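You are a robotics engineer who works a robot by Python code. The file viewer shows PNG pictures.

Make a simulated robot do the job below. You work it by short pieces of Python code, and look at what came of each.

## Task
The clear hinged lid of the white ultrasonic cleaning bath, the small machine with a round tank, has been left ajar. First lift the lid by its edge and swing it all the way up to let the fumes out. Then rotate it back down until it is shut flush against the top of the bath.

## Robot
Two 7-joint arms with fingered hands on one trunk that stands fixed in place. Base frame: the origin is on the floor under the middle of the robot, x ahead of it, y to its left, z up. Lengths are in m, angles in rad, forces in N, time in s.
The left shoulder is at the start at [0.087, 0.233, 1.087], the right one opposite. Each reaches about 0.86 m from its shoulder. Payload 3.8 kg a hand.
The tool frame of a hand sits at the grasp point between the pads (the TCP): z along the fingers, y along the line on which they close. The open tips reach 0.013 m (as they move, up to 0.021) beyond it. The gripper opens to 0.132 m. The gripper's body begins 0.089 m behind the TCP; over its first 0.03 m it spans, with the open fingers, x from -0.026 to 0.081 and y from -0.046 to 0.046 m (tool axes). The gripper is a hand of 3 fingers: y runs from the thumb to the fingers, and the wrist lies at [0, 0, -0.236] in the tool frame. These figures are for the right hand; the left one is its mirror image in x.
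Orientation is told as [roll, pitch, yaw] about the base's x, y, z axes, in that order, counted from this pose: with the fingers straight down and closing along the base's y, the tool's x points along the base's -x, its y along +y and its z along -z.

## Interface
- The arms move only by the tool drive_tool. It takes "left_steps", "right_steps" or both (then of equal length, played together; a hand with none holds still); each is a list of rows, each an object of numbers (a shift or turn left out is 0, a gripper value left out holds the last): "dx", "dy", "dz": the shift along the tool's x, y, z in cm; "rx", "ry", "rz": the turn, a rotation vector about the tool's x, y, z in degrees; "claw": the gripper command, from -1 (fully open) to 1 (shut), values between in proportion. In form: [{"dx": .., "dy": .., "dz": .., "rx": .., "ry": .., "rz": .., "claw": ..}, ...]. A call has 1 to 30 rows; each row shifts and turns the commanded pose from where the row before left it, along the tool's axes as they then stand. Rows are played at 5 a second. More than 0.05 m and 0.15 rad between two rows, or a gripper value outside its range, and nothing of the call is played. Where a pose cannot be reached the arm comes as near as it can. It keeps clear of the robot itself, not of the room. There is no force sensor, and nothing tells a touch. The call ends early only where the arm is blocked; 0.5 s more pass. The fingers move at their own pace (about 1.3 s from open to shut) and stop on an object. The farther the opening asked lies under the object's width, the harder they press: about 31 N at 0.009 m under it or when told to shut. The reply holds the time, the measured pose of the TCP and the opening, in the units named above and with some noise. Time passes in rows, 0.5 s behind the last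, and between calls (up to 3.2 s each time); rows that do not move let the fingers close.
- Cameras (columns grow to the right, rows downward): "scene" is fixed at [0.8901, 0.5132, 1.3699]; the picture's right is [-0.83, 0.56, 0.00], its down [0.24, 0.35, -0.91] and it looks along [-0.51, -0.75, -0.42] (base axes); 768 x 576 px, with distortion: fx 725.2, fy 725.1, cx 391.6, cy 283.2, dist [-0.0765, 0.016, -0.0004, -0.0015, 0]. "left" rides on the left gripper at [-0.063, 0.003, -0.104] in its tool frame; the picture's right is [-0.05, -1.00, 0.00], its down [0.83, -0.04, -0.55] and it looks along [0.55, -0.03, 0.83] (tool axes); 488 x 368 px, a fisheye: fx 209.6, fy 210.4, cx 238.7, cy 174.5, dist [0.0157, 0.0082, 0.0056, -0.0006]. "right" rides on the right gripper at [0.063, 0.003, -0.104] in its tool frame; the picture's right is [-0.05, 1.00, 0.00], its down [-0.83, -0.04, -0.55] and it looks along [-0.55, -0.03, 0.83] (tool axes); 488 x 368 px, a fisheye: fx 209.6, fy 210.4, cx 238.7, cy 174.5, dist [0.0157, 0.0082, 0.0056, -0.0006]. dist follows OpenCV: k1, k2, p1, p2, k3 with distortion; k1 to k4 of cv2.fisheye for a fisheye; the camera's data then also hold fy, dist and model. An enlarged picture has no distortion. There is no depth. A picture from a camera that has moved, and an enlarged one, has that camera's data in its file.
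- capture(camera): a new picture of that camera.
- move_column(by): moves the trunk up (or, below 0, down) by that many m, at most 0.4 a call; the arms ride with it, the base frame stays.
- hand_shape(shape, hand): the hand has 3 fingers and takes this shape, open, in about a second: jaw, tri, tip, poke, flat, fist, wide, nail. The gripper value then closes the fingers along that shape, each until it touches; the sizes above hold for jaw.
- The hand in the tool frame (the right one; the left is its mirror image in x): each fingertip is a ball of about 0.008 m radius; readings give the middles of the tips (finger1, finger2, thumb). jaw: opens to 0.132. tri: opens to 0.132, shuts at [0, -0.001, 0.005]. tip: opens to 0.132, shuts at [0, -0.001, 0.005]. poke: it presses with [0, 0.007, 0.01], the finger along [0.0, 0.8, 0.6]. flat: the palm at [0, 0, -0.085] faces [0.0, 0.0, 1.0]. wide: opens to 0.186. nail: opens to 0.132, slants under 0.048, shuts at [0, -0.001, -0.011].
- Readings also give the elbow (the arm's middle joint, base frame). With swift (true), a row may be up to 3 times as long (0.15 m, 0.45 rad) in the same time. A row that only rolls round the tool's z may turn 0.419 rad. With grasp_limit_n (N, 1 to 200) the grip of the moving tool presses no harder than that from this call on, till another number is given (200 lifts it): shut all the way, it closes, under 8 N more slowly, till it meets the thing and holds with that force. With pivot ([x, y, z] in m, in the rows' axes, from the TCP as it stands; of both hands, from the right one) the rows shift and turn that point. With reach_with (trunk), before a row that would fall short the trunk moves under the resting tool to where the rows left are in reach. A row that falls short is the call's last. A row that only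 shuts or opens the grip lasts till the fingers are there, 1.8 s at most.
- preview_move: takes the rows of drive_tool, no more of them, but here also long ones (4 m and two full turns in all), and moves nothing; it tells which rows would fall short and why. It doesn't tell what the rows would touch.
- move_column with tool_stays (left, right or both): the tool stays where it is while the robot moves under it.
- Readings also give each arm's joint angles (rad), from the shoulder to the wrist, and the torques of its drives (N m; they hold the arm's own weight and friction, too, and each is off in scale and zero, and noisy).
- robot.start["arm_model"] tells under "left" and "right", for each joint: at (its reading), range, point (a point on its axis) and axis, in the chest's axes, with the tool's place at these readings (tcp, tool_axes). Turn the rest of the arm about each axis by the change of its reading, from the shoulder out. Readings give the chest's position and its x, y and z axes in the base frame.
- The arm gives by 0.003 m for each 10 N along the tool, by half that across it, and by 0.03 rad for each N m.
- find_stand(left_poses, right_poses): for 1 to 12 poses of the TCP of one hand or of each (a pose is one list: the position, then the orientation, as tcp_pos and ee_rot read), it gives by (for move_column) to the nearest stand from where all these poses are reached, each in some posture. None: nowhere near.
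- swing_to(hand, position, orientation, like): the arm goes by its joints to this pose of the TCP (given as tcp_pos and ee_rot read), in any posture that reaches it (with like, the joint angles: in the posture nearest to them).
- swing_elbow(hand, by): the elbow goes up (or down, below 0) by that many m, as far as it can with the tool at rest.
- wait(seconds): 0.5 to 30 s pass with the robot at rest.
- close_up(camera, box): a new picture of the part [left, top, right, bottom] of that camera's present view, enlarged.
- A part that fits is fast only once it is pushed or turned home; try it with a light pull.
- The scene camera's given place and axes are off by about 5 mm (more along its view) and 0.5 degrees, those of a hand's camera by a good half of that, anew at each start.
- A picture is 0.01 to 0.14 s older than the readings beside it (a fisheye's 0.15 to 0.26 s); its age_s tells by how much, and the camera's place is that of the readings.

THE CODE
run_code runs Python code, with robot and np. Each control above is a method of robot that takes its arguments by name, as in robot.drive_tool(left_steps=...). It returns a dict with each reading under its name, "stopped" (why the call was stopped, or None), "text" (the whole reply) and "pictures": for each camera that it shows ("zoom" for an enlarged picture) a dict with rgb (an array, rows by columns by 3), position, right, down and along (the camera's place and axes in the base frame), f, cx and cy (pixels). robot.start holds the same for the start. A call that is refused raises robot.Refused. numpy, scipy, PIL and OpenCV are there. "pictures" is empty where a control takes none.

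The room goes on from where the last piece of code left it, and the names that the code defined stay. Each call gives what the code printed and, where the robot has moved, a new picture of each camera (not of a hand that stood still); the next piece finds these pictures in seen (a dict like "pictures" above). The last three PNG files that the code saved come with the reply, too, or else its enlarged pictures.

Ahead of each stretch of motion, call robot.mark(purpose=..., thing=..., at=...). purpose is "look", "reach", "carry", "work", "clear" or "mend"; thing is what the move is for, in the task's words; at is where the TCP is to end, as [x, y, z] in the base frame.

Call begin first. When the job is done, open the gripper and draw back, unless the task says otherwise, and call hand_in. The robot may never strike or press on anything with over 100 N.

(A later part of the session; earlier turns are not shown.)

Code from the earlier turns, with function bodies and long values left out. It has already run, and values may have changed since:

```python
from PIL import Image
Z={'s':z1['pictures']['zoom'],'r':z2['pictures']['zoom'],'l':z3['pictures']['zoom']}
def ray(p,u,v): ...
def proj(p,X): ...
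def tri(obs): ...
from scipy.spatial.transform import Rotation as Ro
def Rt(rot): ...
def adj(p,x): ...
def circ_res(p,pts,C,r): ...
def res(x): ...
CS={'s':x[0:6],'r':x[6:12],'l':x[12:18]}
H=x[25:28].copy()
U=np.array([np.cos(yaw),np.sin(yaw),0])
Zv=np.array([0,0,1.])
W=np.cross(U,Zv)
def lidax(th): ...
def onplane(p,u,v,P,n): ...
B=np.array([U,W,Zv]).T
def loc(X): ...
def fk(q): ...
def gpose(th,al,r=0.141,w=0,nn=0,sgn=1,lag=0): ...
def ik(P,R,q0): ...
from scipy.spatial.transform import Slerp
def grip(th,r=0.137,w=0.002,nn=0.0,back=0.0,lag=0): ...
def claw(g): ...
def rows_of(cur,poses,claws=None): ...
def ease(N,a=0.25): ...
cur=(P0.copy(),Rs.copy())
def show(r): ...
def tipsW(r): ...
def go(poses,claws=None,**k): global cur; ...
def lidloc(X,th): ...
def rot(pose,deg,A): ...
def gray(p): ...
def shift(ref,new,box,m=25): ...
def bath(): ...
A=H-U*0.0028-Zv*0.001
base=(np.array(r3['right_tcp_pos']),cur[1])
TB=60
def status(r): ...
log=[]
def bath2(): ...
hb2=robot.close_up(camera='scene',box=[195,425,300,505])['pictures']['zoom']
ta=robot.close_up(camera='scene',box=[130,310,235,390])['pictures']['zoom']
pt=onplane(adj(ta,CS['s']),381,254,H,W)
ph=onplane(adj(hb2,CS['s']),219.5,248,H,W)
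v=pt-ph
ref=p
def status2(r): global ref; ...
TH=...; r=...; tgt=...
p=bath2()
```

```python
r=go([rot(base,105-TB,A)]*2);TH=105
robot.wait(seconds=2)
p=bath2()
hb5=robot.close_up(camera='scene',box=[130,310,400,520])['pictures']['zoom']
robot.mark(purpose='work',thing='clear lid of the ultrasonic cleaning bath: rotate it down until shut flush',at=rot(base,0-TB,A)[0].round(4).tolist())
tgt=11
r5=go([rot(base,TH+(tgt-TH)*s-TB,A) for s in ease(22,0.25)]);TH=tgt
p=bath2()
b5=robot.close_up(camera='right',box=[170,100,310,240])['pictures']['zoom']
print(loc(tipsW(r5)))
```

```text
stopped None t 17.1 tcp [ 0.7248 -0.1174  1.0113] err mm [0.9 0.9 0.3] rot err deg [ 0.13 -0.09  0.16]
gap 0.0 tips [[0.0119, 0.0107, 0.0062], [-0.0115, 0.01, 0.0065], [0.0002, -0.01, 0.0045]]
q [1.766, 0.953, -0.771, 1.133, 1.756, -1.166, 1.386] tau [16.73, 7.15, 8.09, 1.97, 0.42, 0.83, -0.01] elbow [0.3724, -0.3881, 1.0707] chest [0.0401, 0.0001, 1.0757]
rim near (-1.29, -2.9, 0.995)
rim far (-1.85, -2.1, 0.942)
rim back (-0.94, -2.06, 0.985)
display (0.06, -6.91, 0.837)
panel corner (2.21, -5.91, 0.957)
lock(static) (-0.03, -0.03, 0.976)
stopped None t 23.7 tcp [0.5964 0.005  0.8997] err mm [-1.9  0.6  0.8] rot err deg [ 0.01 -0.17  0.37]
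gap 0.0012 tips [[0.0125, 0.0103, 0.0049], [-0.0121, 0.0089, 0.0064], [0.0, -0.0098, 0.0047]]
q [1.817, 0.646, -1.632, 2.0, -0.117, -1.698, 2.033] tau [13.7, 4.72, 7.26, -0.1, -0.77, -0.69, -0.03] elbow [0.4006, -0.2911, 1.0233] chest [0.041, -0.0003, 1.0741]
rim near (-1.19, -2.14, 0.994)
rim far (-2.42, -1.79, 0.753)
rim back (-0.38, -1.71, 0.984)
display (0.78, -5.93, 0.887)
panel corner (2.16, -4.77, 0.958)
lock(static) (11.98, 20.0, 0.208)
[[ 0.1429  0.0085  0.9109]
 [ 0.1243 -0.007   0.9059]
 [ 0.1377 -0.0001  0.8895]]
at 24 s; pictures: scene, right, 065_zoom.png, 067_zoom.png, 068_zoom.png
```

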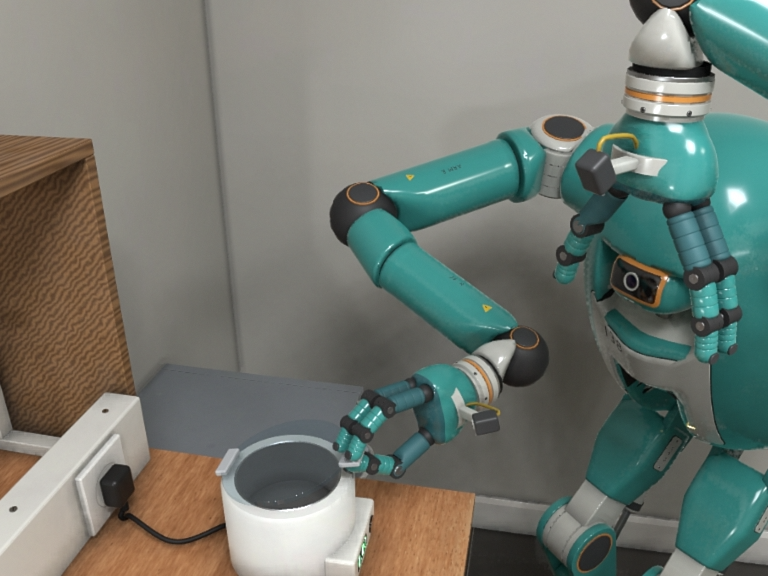

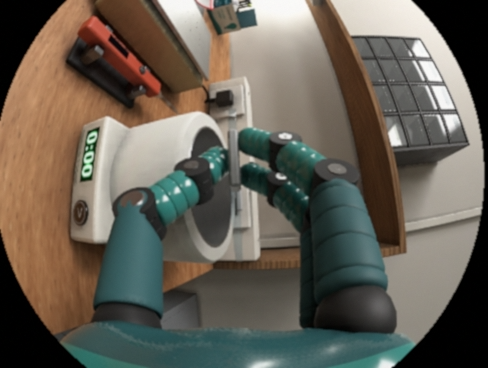

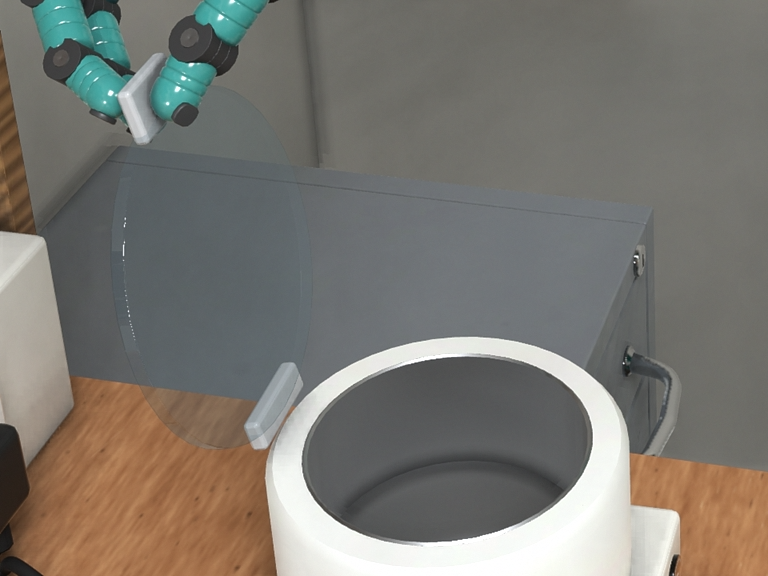

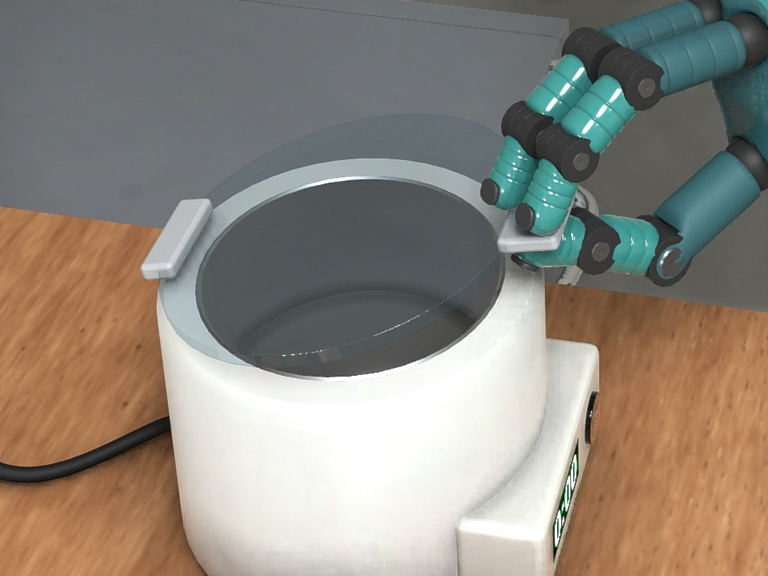

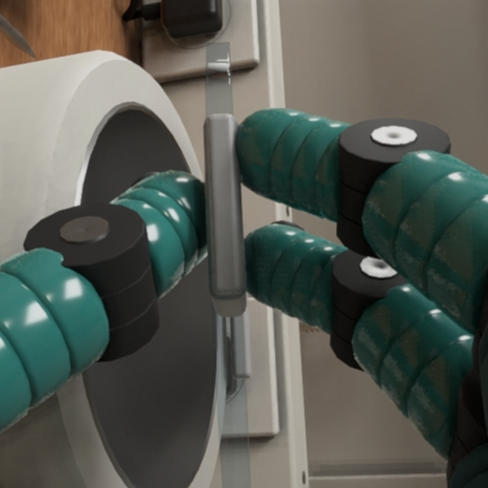

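```python
import os,glob
def jac(q):
    p0=fk(q)[0];return np.array([(fk(q+1e-4*np.eye(7)[i])[0]-p0)/1e-4 for i in range(7)])
ths=np.array([82,86,90,94,98,102,104,107.5]);tau=np.array([r['right_joint torques'] for r in log]);qs=np.array([r['right_joint angles'] for r in log])
co=np.polyfit(ths[:-1],tau[:-1],1);rs=tau-(np.outer(ths,co[0])+co[1]);sd=np.maximum(rs[:-1].std(0)*1.2,0.05)
print(rs.round(2),sd)
for th,q,dt in zip(ths,qs,rs):
    l,n=lidax(th);J=jac(q)@np.array([l,W,n]).T
    F,*_=np.linalg.lstsq(J/sd[:,None],dt/sd,rcond=None);print(th,'F l,w,n',F.round(2))
print('J^T n',J[:,2],'sd F',np.sqrt(np.diag(np.linalg.inv((J/sd[:,None]).T@(J/sd[:,None])))))
print(sorted(glob.glob('*'))[-30:])
```

```text
[[-0.12  0.25  0.25  0.33 -0.01 -0.05  0.04]
 [-0.14 -0.26 -0.68 -0.03  0.02 -0.08 -0.04]
 [-0.01  0.09  0.2  -0.32 -0.    0.01  0.01]
 [ 0.54 -0.19  0.21 -0.17 -0.02  0.21 -0.02]
 [-0.01  0.05  0.3  -0.1   0.02  0.04 -0.02]
 [-0.07 -0.19 -0.05 -0.01  0.01 -0.02  0.01]
 [-0.2   0.25 -0.24  0.29 -0.01 -0.11  0.02]
 [-1.8   2.   -0.34 -0.56 -0.5   0.01  0.06]] [0.2769 0.2369 0.3941 0.2641 0.05   0.1178 0.05  ]
82.0 F l,w,n [ 0.24 -0.69 -0.01]
86.0 F l,w,n [-0.66  0.42 -0.07]
90.0 F l,w,n [ 0.1  -0.1   0.11]
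94.0 F l,w,n [0.51 0.96 0.15]
98.0 F l,w,n [ 0.18 -0.04 -0.03]
102.0 F l,w,n [-0.23  0.22 -0.06]
104.0 F l,w,n [-0.14 -0.75 -0.09]
107.5 F l,w,n [-0.18 -1.99  2.26]
J^T n [-0.2887  0.446  -0.1122 -0.3794 -0.2141  0.0495  0.    ] sd F [0.3304 0.5569 0.2354]
['now.json', 'pics', 'printed.txt', 'r0.png', 's0.png']
at 24 s; pictures: none, as the robot has not moved
```

```python
def world(u,w,z): return np.array([H[0],H[1],0])+U*u+W*w+Zv*z
f2t=np.array([-0.012,0.014,0.005])
Rf=rot(base,0-TB,A)[1];Pf=world(0.141,-0.004,0.881)-Rf@f2t
Pz=rot(base,0-TB,A)[0];dP=Pf-Pz;print(dP@B)
N=9;ths_=11*(1-np.array([0.04,0.14,0.26,0.40,0.55,0.70,0.83,0.94,1.0]));out=np.array([0,0.2,0.55,0.85,1,1,1,1,1]);dn=np.array([0.2,0.5,0.7,0.85,1,1,1,1,1])
poses=[]
for t,o_,d_ in zip(ths_,out,dn):
    P,R=rot(base,t-TB,A);l,n=lidax(t);poses.append((P+o_*(l*(dP@U)+W*(dP@W))+d_*n*dP[2],R))
    print(round(t,1),'thumb',loc(poses[-1][0]+R@[0,-0.015,0.004]),'f2',loc(poses[-1][0]+R@f2t))
robot.mark(purpose='work',thing='clear lid of the ultrasonic cleaning bath: press it shut flush',at=Pf.round(4).tolist())
r6=go(poses,[claw(0.012)]+[None]*8);TH=0
print(loc(tipsW(r6)))
p=bath2()
a6=robot.close_up(camera='scene',box=[290,430,395,510])['pictures']['zoom']
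b6=robot.close_up(camera='right',box=[180,100,320,240])['pictures']['zoom']
```

```text
[ 0.0136  0.0032 -0.0047]
10.6 thumb [0.1377 0.0002 0.8817] f2 [ 0.123  -0.0072  0.9084]
9.5 thumb [0.1407 0.0009 0.878 ] f2 [ 0.1266 -0.0066  0.9051]
8.1 thumb [0.1456 0.002  0.8744] f2 [ 0.1322 -0.0055  0.9018]
6.6 thumb [0.1498 0.003  0.8702] f2 [ 0.137  -0.0045  0.8979]
4.9 thumb [0.1517 0.0035 0.8653] f2 [ 0.1398 -0.004   0.8934]
3.3 thumb [0.1514 0.0035 0.8609] f2 [ 0.1403 -0.004   0.8893]
1.9 thumb [0.1511 0.0035 0.857 ] f2 [ 0.1407 -0.004   0.8857]
0.7 thumb [0.1507 0.0035 0.8538] f2 [ 0.1409 -0.004   0.8827]
0.0 thumb [0.1505 0.0035 0.852 ] f2 [ 0.141 -0.004  0.881]
stopped None t 25.8 tcp [0.5885 0.0166 0.8663] err mm [-0.6 -1.2 -0.7] rot err deg [-0.06 -0.01 -0.02]
gap 0.01 tips [[0.0116, 0.0139, 0.0057], [-0.012, 0.0134, 0.0064], [-0.0007, -0.0145, 0.0047]]
q [1.778, 0.518, -1.773, 1.868, -0.279, -1.785, 2.011] tau [13.59, 3.14, 7.31, 1.1, -0.86, -0.41, -0.04] elbow [0.402, -0.2591, 0.999] chest [0.0416, 0.0007, 1.0762]
[[ 0.1574  0.0113  0.8802]
 [ 0.1396 -0.0043  0.8797]
 [ 0.149   0.0022  0.8518]]
rim near (-1.02, -2.13, 0.958)
rim far (-0.82, -1.85, 0.94)
rim back (-0.24, -1.8, 0.973)
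display (0.82, -5.6, 0.835)
panel corner (2.05, -4.68, 0.958)
lock(static) (-0.0, 0.04, 0.854)
at 26 s; pictures: scene, right, 071_zoom.png, 072_zoom.png, 073_zoom.png
```

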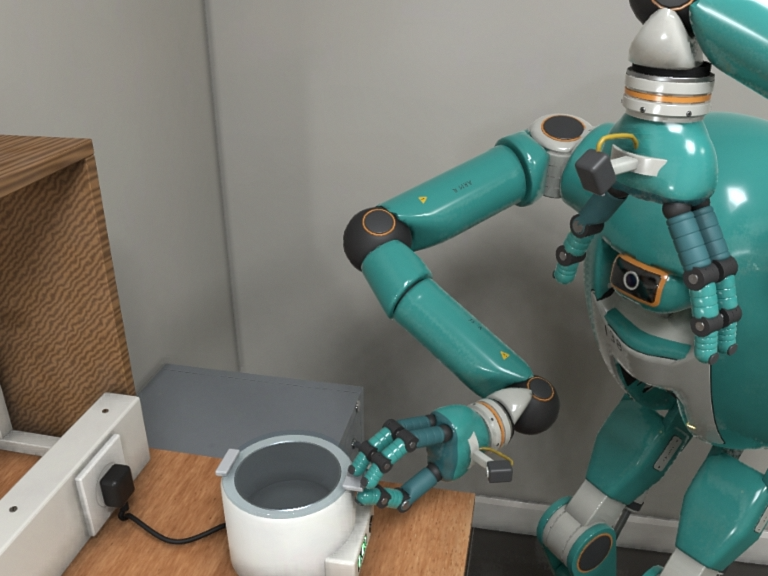

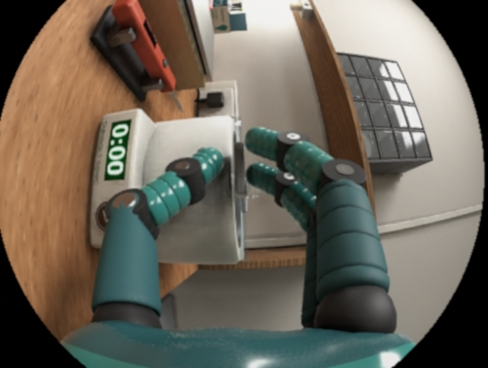

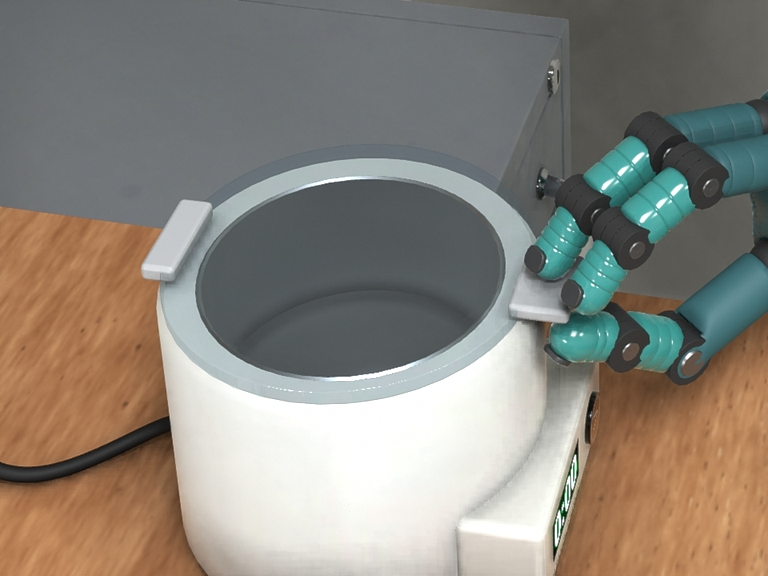

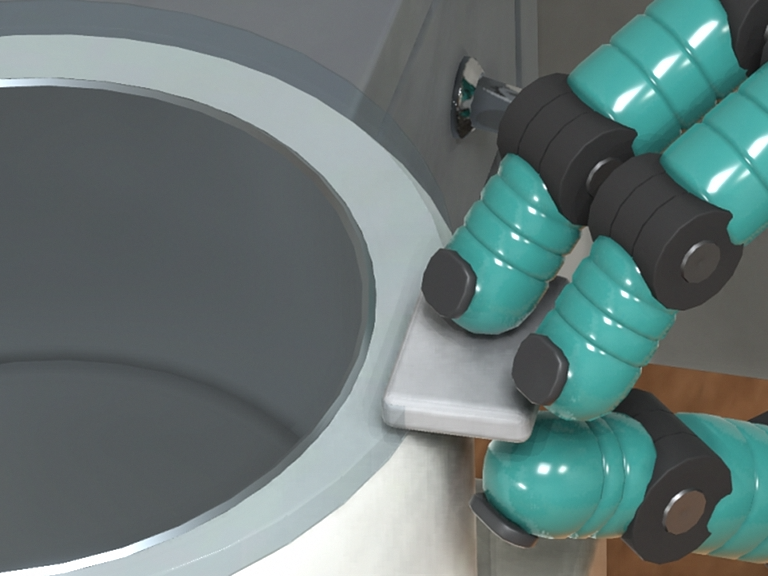

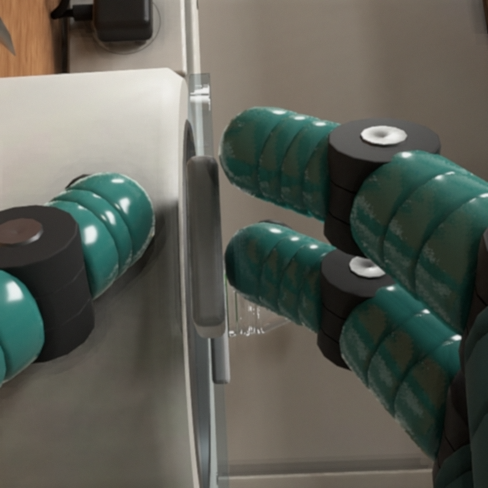

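```python
g0=robot.close_up(camera='right',box=[205,100,275,170])['pictures']['zoom']
r7=go([(cur[0]-Zv*0.001,cur[1]),(cur[0]-Zv*0.0022,cur[1])])
print(loc(tipsW(r7)))
a7=robot.close_up(camera='scene',box=[290,430,395,510])['pictures']['zoom']
g1=robot.close_up(camera='right',box=[205,100,275,170])['pictures']['zoom']
print('tab shift px (0.14mm)',shift(a6,a7,(380,370,500,440)),'rim',shift(a6,a7,(200,330,370,500)),'finger',shift(a6,a7,(505,330,575,410)))
Image.fromarray(np.hstack([g0['rgb'],g1['rgb']])).save('g.png');Image.fromarray(a7['rgb']).save('a7.png')
```

```text
stopped None t 26.6 tcp [0.5897 0.0166 0.8648] err mm [ 0.6 -1.2  0. ] rot err deg [-0.05 -0.13 -0.02]
gap 0.0101 tips [[0.0116, 0.0139, 0.0057], [-0.012, 0.0134, 0.0064], [-0.0007, -0.0145, 0.0047]]
q [1.775, 0.518, -1.775, 1.862, -0.283, -1.782, 2.012] tau [13.12, 3.58, 6.9, 1.15, -0.77, -0.24, 0.05] elbow [0.4012, -0.2573, 0.9955] chest [0.0415, 0.0007, 1.0762]
[[ 0.1565  0.0121  0.8787]
 [ 0.1388 -0.0034  0.8782]
 [ 0.1482  0.003   0.8503]]
tab shift px (0.14mm) (0.3, 2.88, 0.992) rim (0.06, 0.08, 0.997) finger (-1.78, 7.7, 0.97)
at 27 s; pictures: scene, g.png, a7.png
```

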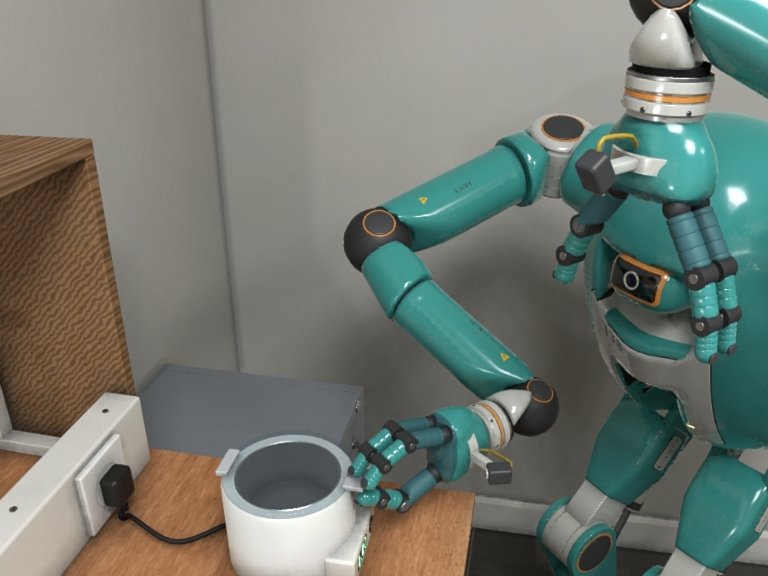

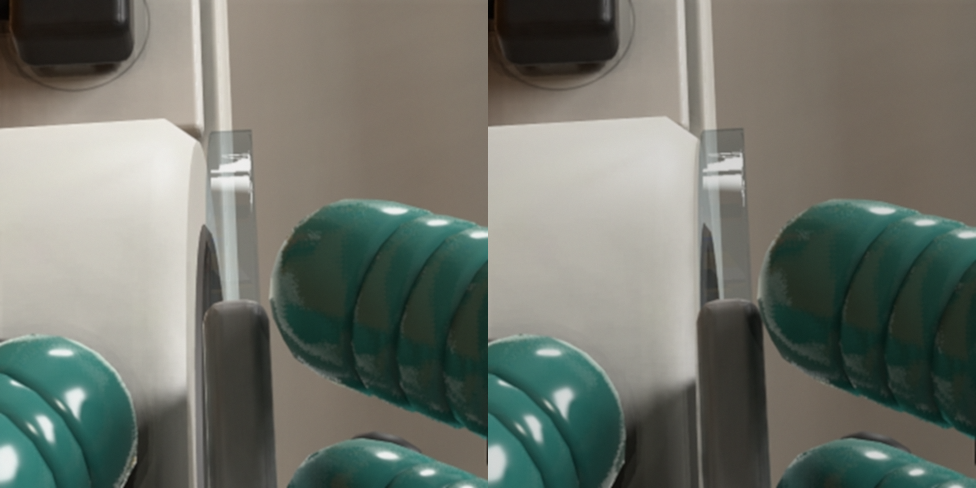

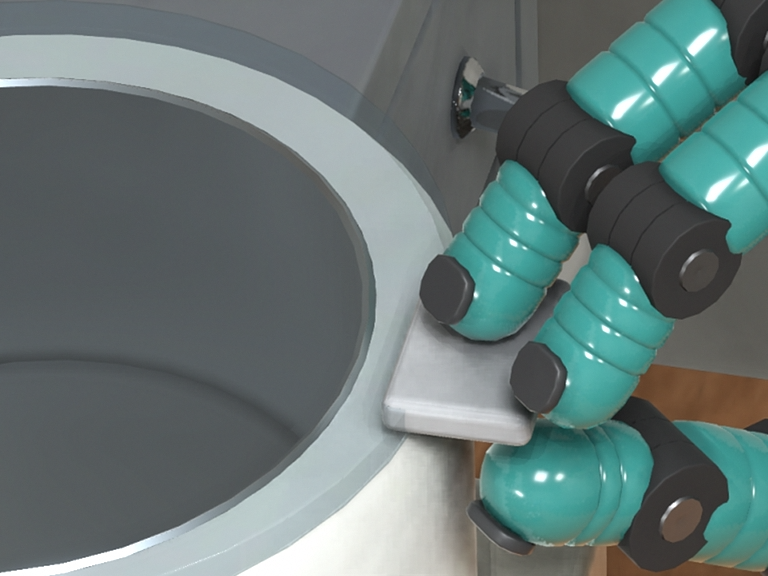

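```python
g2=robot.close_up(camera='right',box=[215,105,260,150])['pictures']['zoom']
g3=robot.close_up(camera='right',box=[215,180,265,230])['pictures']['zoom']
g4=robot.close_up(camera='right',box=[215,225,265,275])['pictures']['zoom']
Image.fromarray(np.hstack([g2['rgb'],g3['rgb'],g4['rgb']])).save('g.png')
q=np.array(r7['right_joint angles']);J=jac(q)@B
print('dF',np.linalg.lstsq(J/sd[:,None],(np.array(r7['right_joint torques'])-r6['right_joint torques'])/sd,rcond=None)[0],g2['f'],g3['f'],g4['f'])
```

```text
dF [-0.4241  0.4327 -0.5798] 1820.4 1820.4 1784.8
at 27 s; pictures: g.png
```

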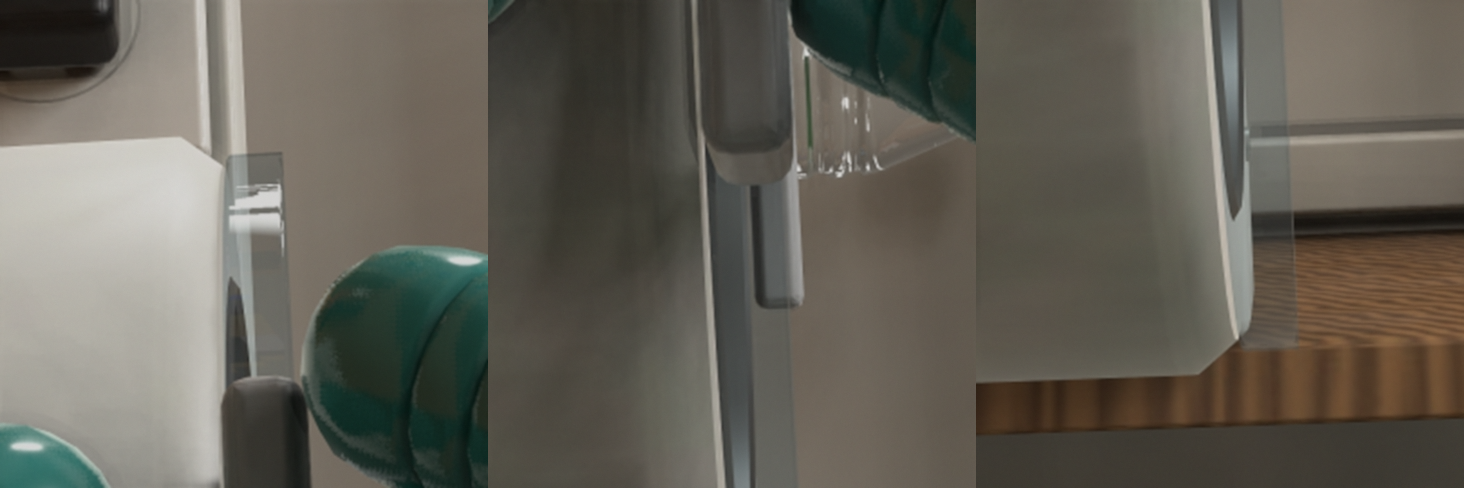

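```python
Pc,Rc=cur
Pe=np.array([0.51,-0.05,1.0]);Re=Ro.from_rotvec([0,np.radians(20),0]).as_matrix()@Rc
b1_=Pc+np.array([-0.06,0.012,0.006]);b2_=Pc+np.array([-0.075,0.0,0.05])
ss_=ease(14,0.35);sl=Slerp([0,1],Ro.from_matrix([Rc,Re]))
poses=[((1-s)**3*Pc+3*s*(1-s)**2*b1_+3*s*s*(1-s)*b2_+s**3*Pe+Zv*0.002*min(1,s*30)*(1-s),sl(float(np.clip((s-0.2)/0.8,0,1))).as_matrix()) for s in ss_]
gaps=[0.012+0.12*np.clip((s-0.25)/0.6,0,1) for s in ss_]
for (P,R),g in zip(poses,gaps): print(round(g,3),'thumb',loc(P+R@[0,-g/2-0.009,0.004]),'f2',loc(P+R@[-0.012,g/2+0.008,0.005]))
cl=[claw(g) if g>0.016 else None for g in gaps]
pv=robot.preview_move(right_steps=rows_of(cur,poses,cl))['text'];print(pv)
if pv.startswith('every row is in reach'):
    robot.mark(purpose='clear',thing='clear lid of the ultrasonic cleaning bath',at=Pe.tolist())
    r8=go(poses,cl)
    a8=robot.close_up(camera='scene',box=[290,430,395,510])['pictures']['zoom']
    print('tab shift px',shift(a7,a8,(380,370,500,440)),'rim',shift(a7,a8,(200,330,370,500)))
    p=bath2()
```

```text
0.012 thumb [0.1541 0.0011 0.8517] f2 [ 0.1446 -0.0064  0.8807]
0.012 thumb [ 0.1599 -0.0029  0.8533] f2 [ 0.1505 -0.0104  0.8823]
0.012 thumb [ 0.1674 -0.0085  0.8556] f2 [ 0.158  -0.0159  0.8846]
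0.012 thumb [ 0.1756 -0.0154  0.8597] f2 [ 0.1661 -0.0228  0.8887]
0.021 thumb [ 0.1839 -0.0242  0.8618] f2 [ 0.1732 -0.0306  0.9001]
0.042 thumb [ 0.1905 -0.0343  0.8614] f2 [ 0.1774 -0.0382  0.9197]
0.062 thumb [ 0.1948 -0.0453  0.8635] f2 [ 0.1779 -0.0456  0.9416]
0.082 thumb [ 0.1967 -0.0575  0.8683] f2 [ 0.1749 -0.0529  0.9658]
0.103 thumb [ 0.1963 -0.0711  0.8758] f2 [ 0.1682 -0.0604  0.9923]
0.122 thumb [ 0.1939 -0.0854  0.8853] f2 [ 0.1589 -0.0679  1.0188]
0.132 thumb [ 0.1899 -0.0978  0.8973] f2 [ 0.1495 -0.0751  1.0394]
0.132 thumb [ 0.1849 -0.1072  0.9114] f2 [ 0.1419 -0.082   1.0523]
0.132 thumb [ 0.1808 -0.1142  0.9219] f2 [ 0.136  -0.0872  1.0619]
0.132 thumb [ 0.1782 -0.1184  0.9282] f2 [ 0.1324 -0.0903  1.0676]
every row is in reach
right fingertips at the last pose, as now bent (base frame): [[0.52, -0.039, 1.011], [0.521, -0.063, 1.011], [0.51, -0.051, 0.984]]
stopped None t 29.7 tcp [ 0.5099 -0.0526  0.9996] err mm [-0.1 -2.6 -0.4] rot err deg [-0.23 -0.23  0.08]
gap 0.132 tips [[0.0119, 0.0746, 0.0053], [-0.0117, 0.0731, 0.0047], [0.0, -0.075, 0.0031]]
q [1.932, 0.862, -1.311, 2.461, 0.393, -1.929, 1.777] tau [12.59, 3.87, 6.93, 0.24, -0.82, -0.13, -0.04] elbow [0.3922, -0.3431, 1.0934] chest [0.0416, 0.0006, 1.0763]
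tab shift px (0.55, -0.16, 0.863) rim (0.05, 0.04, 0.997)
rim near (-0.96, -2.11, 0.958)
rim far (-0.86, -1.84, 0.951)
rim back (-0.24, -1.8, 0.972)
display (0.77, -5.93, 0.887)
panel corner (2.06, -4.7, 0.957)
lock(static) (-0.01, -0.01, 0.932)
at 30 s; pictures: scene, right, 085_zoom.png, 086_zoom.png
```

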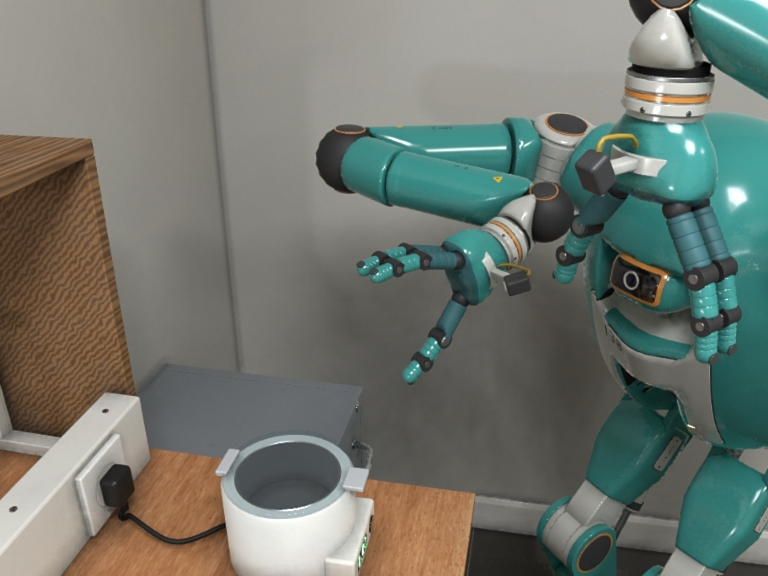

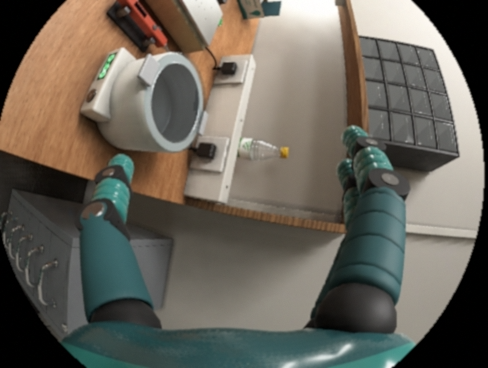

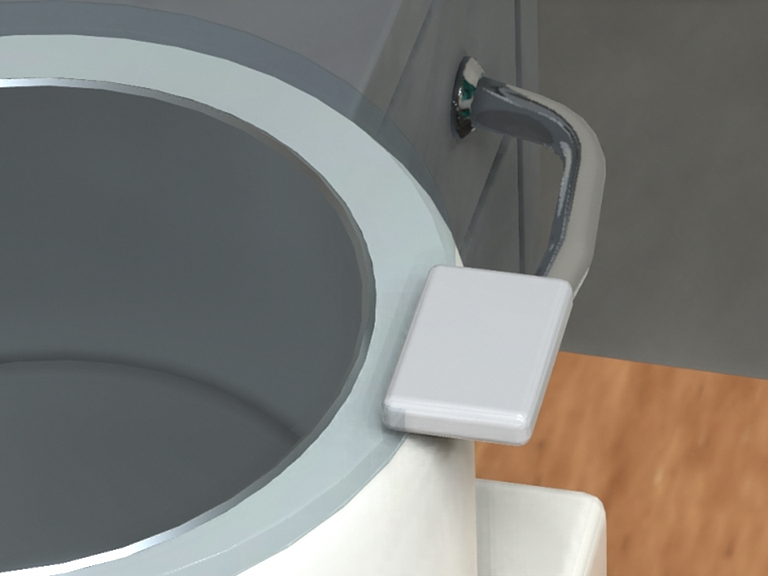

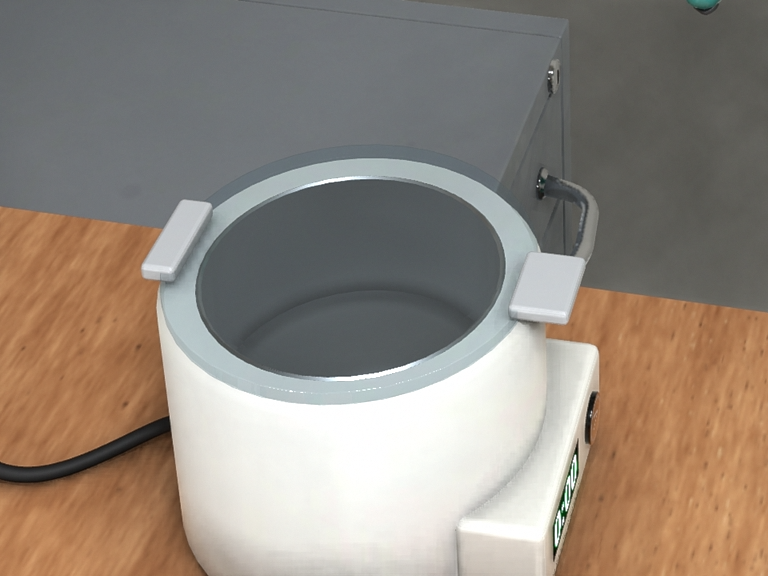

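Request:
hand_in()

```text
Handed in.
```

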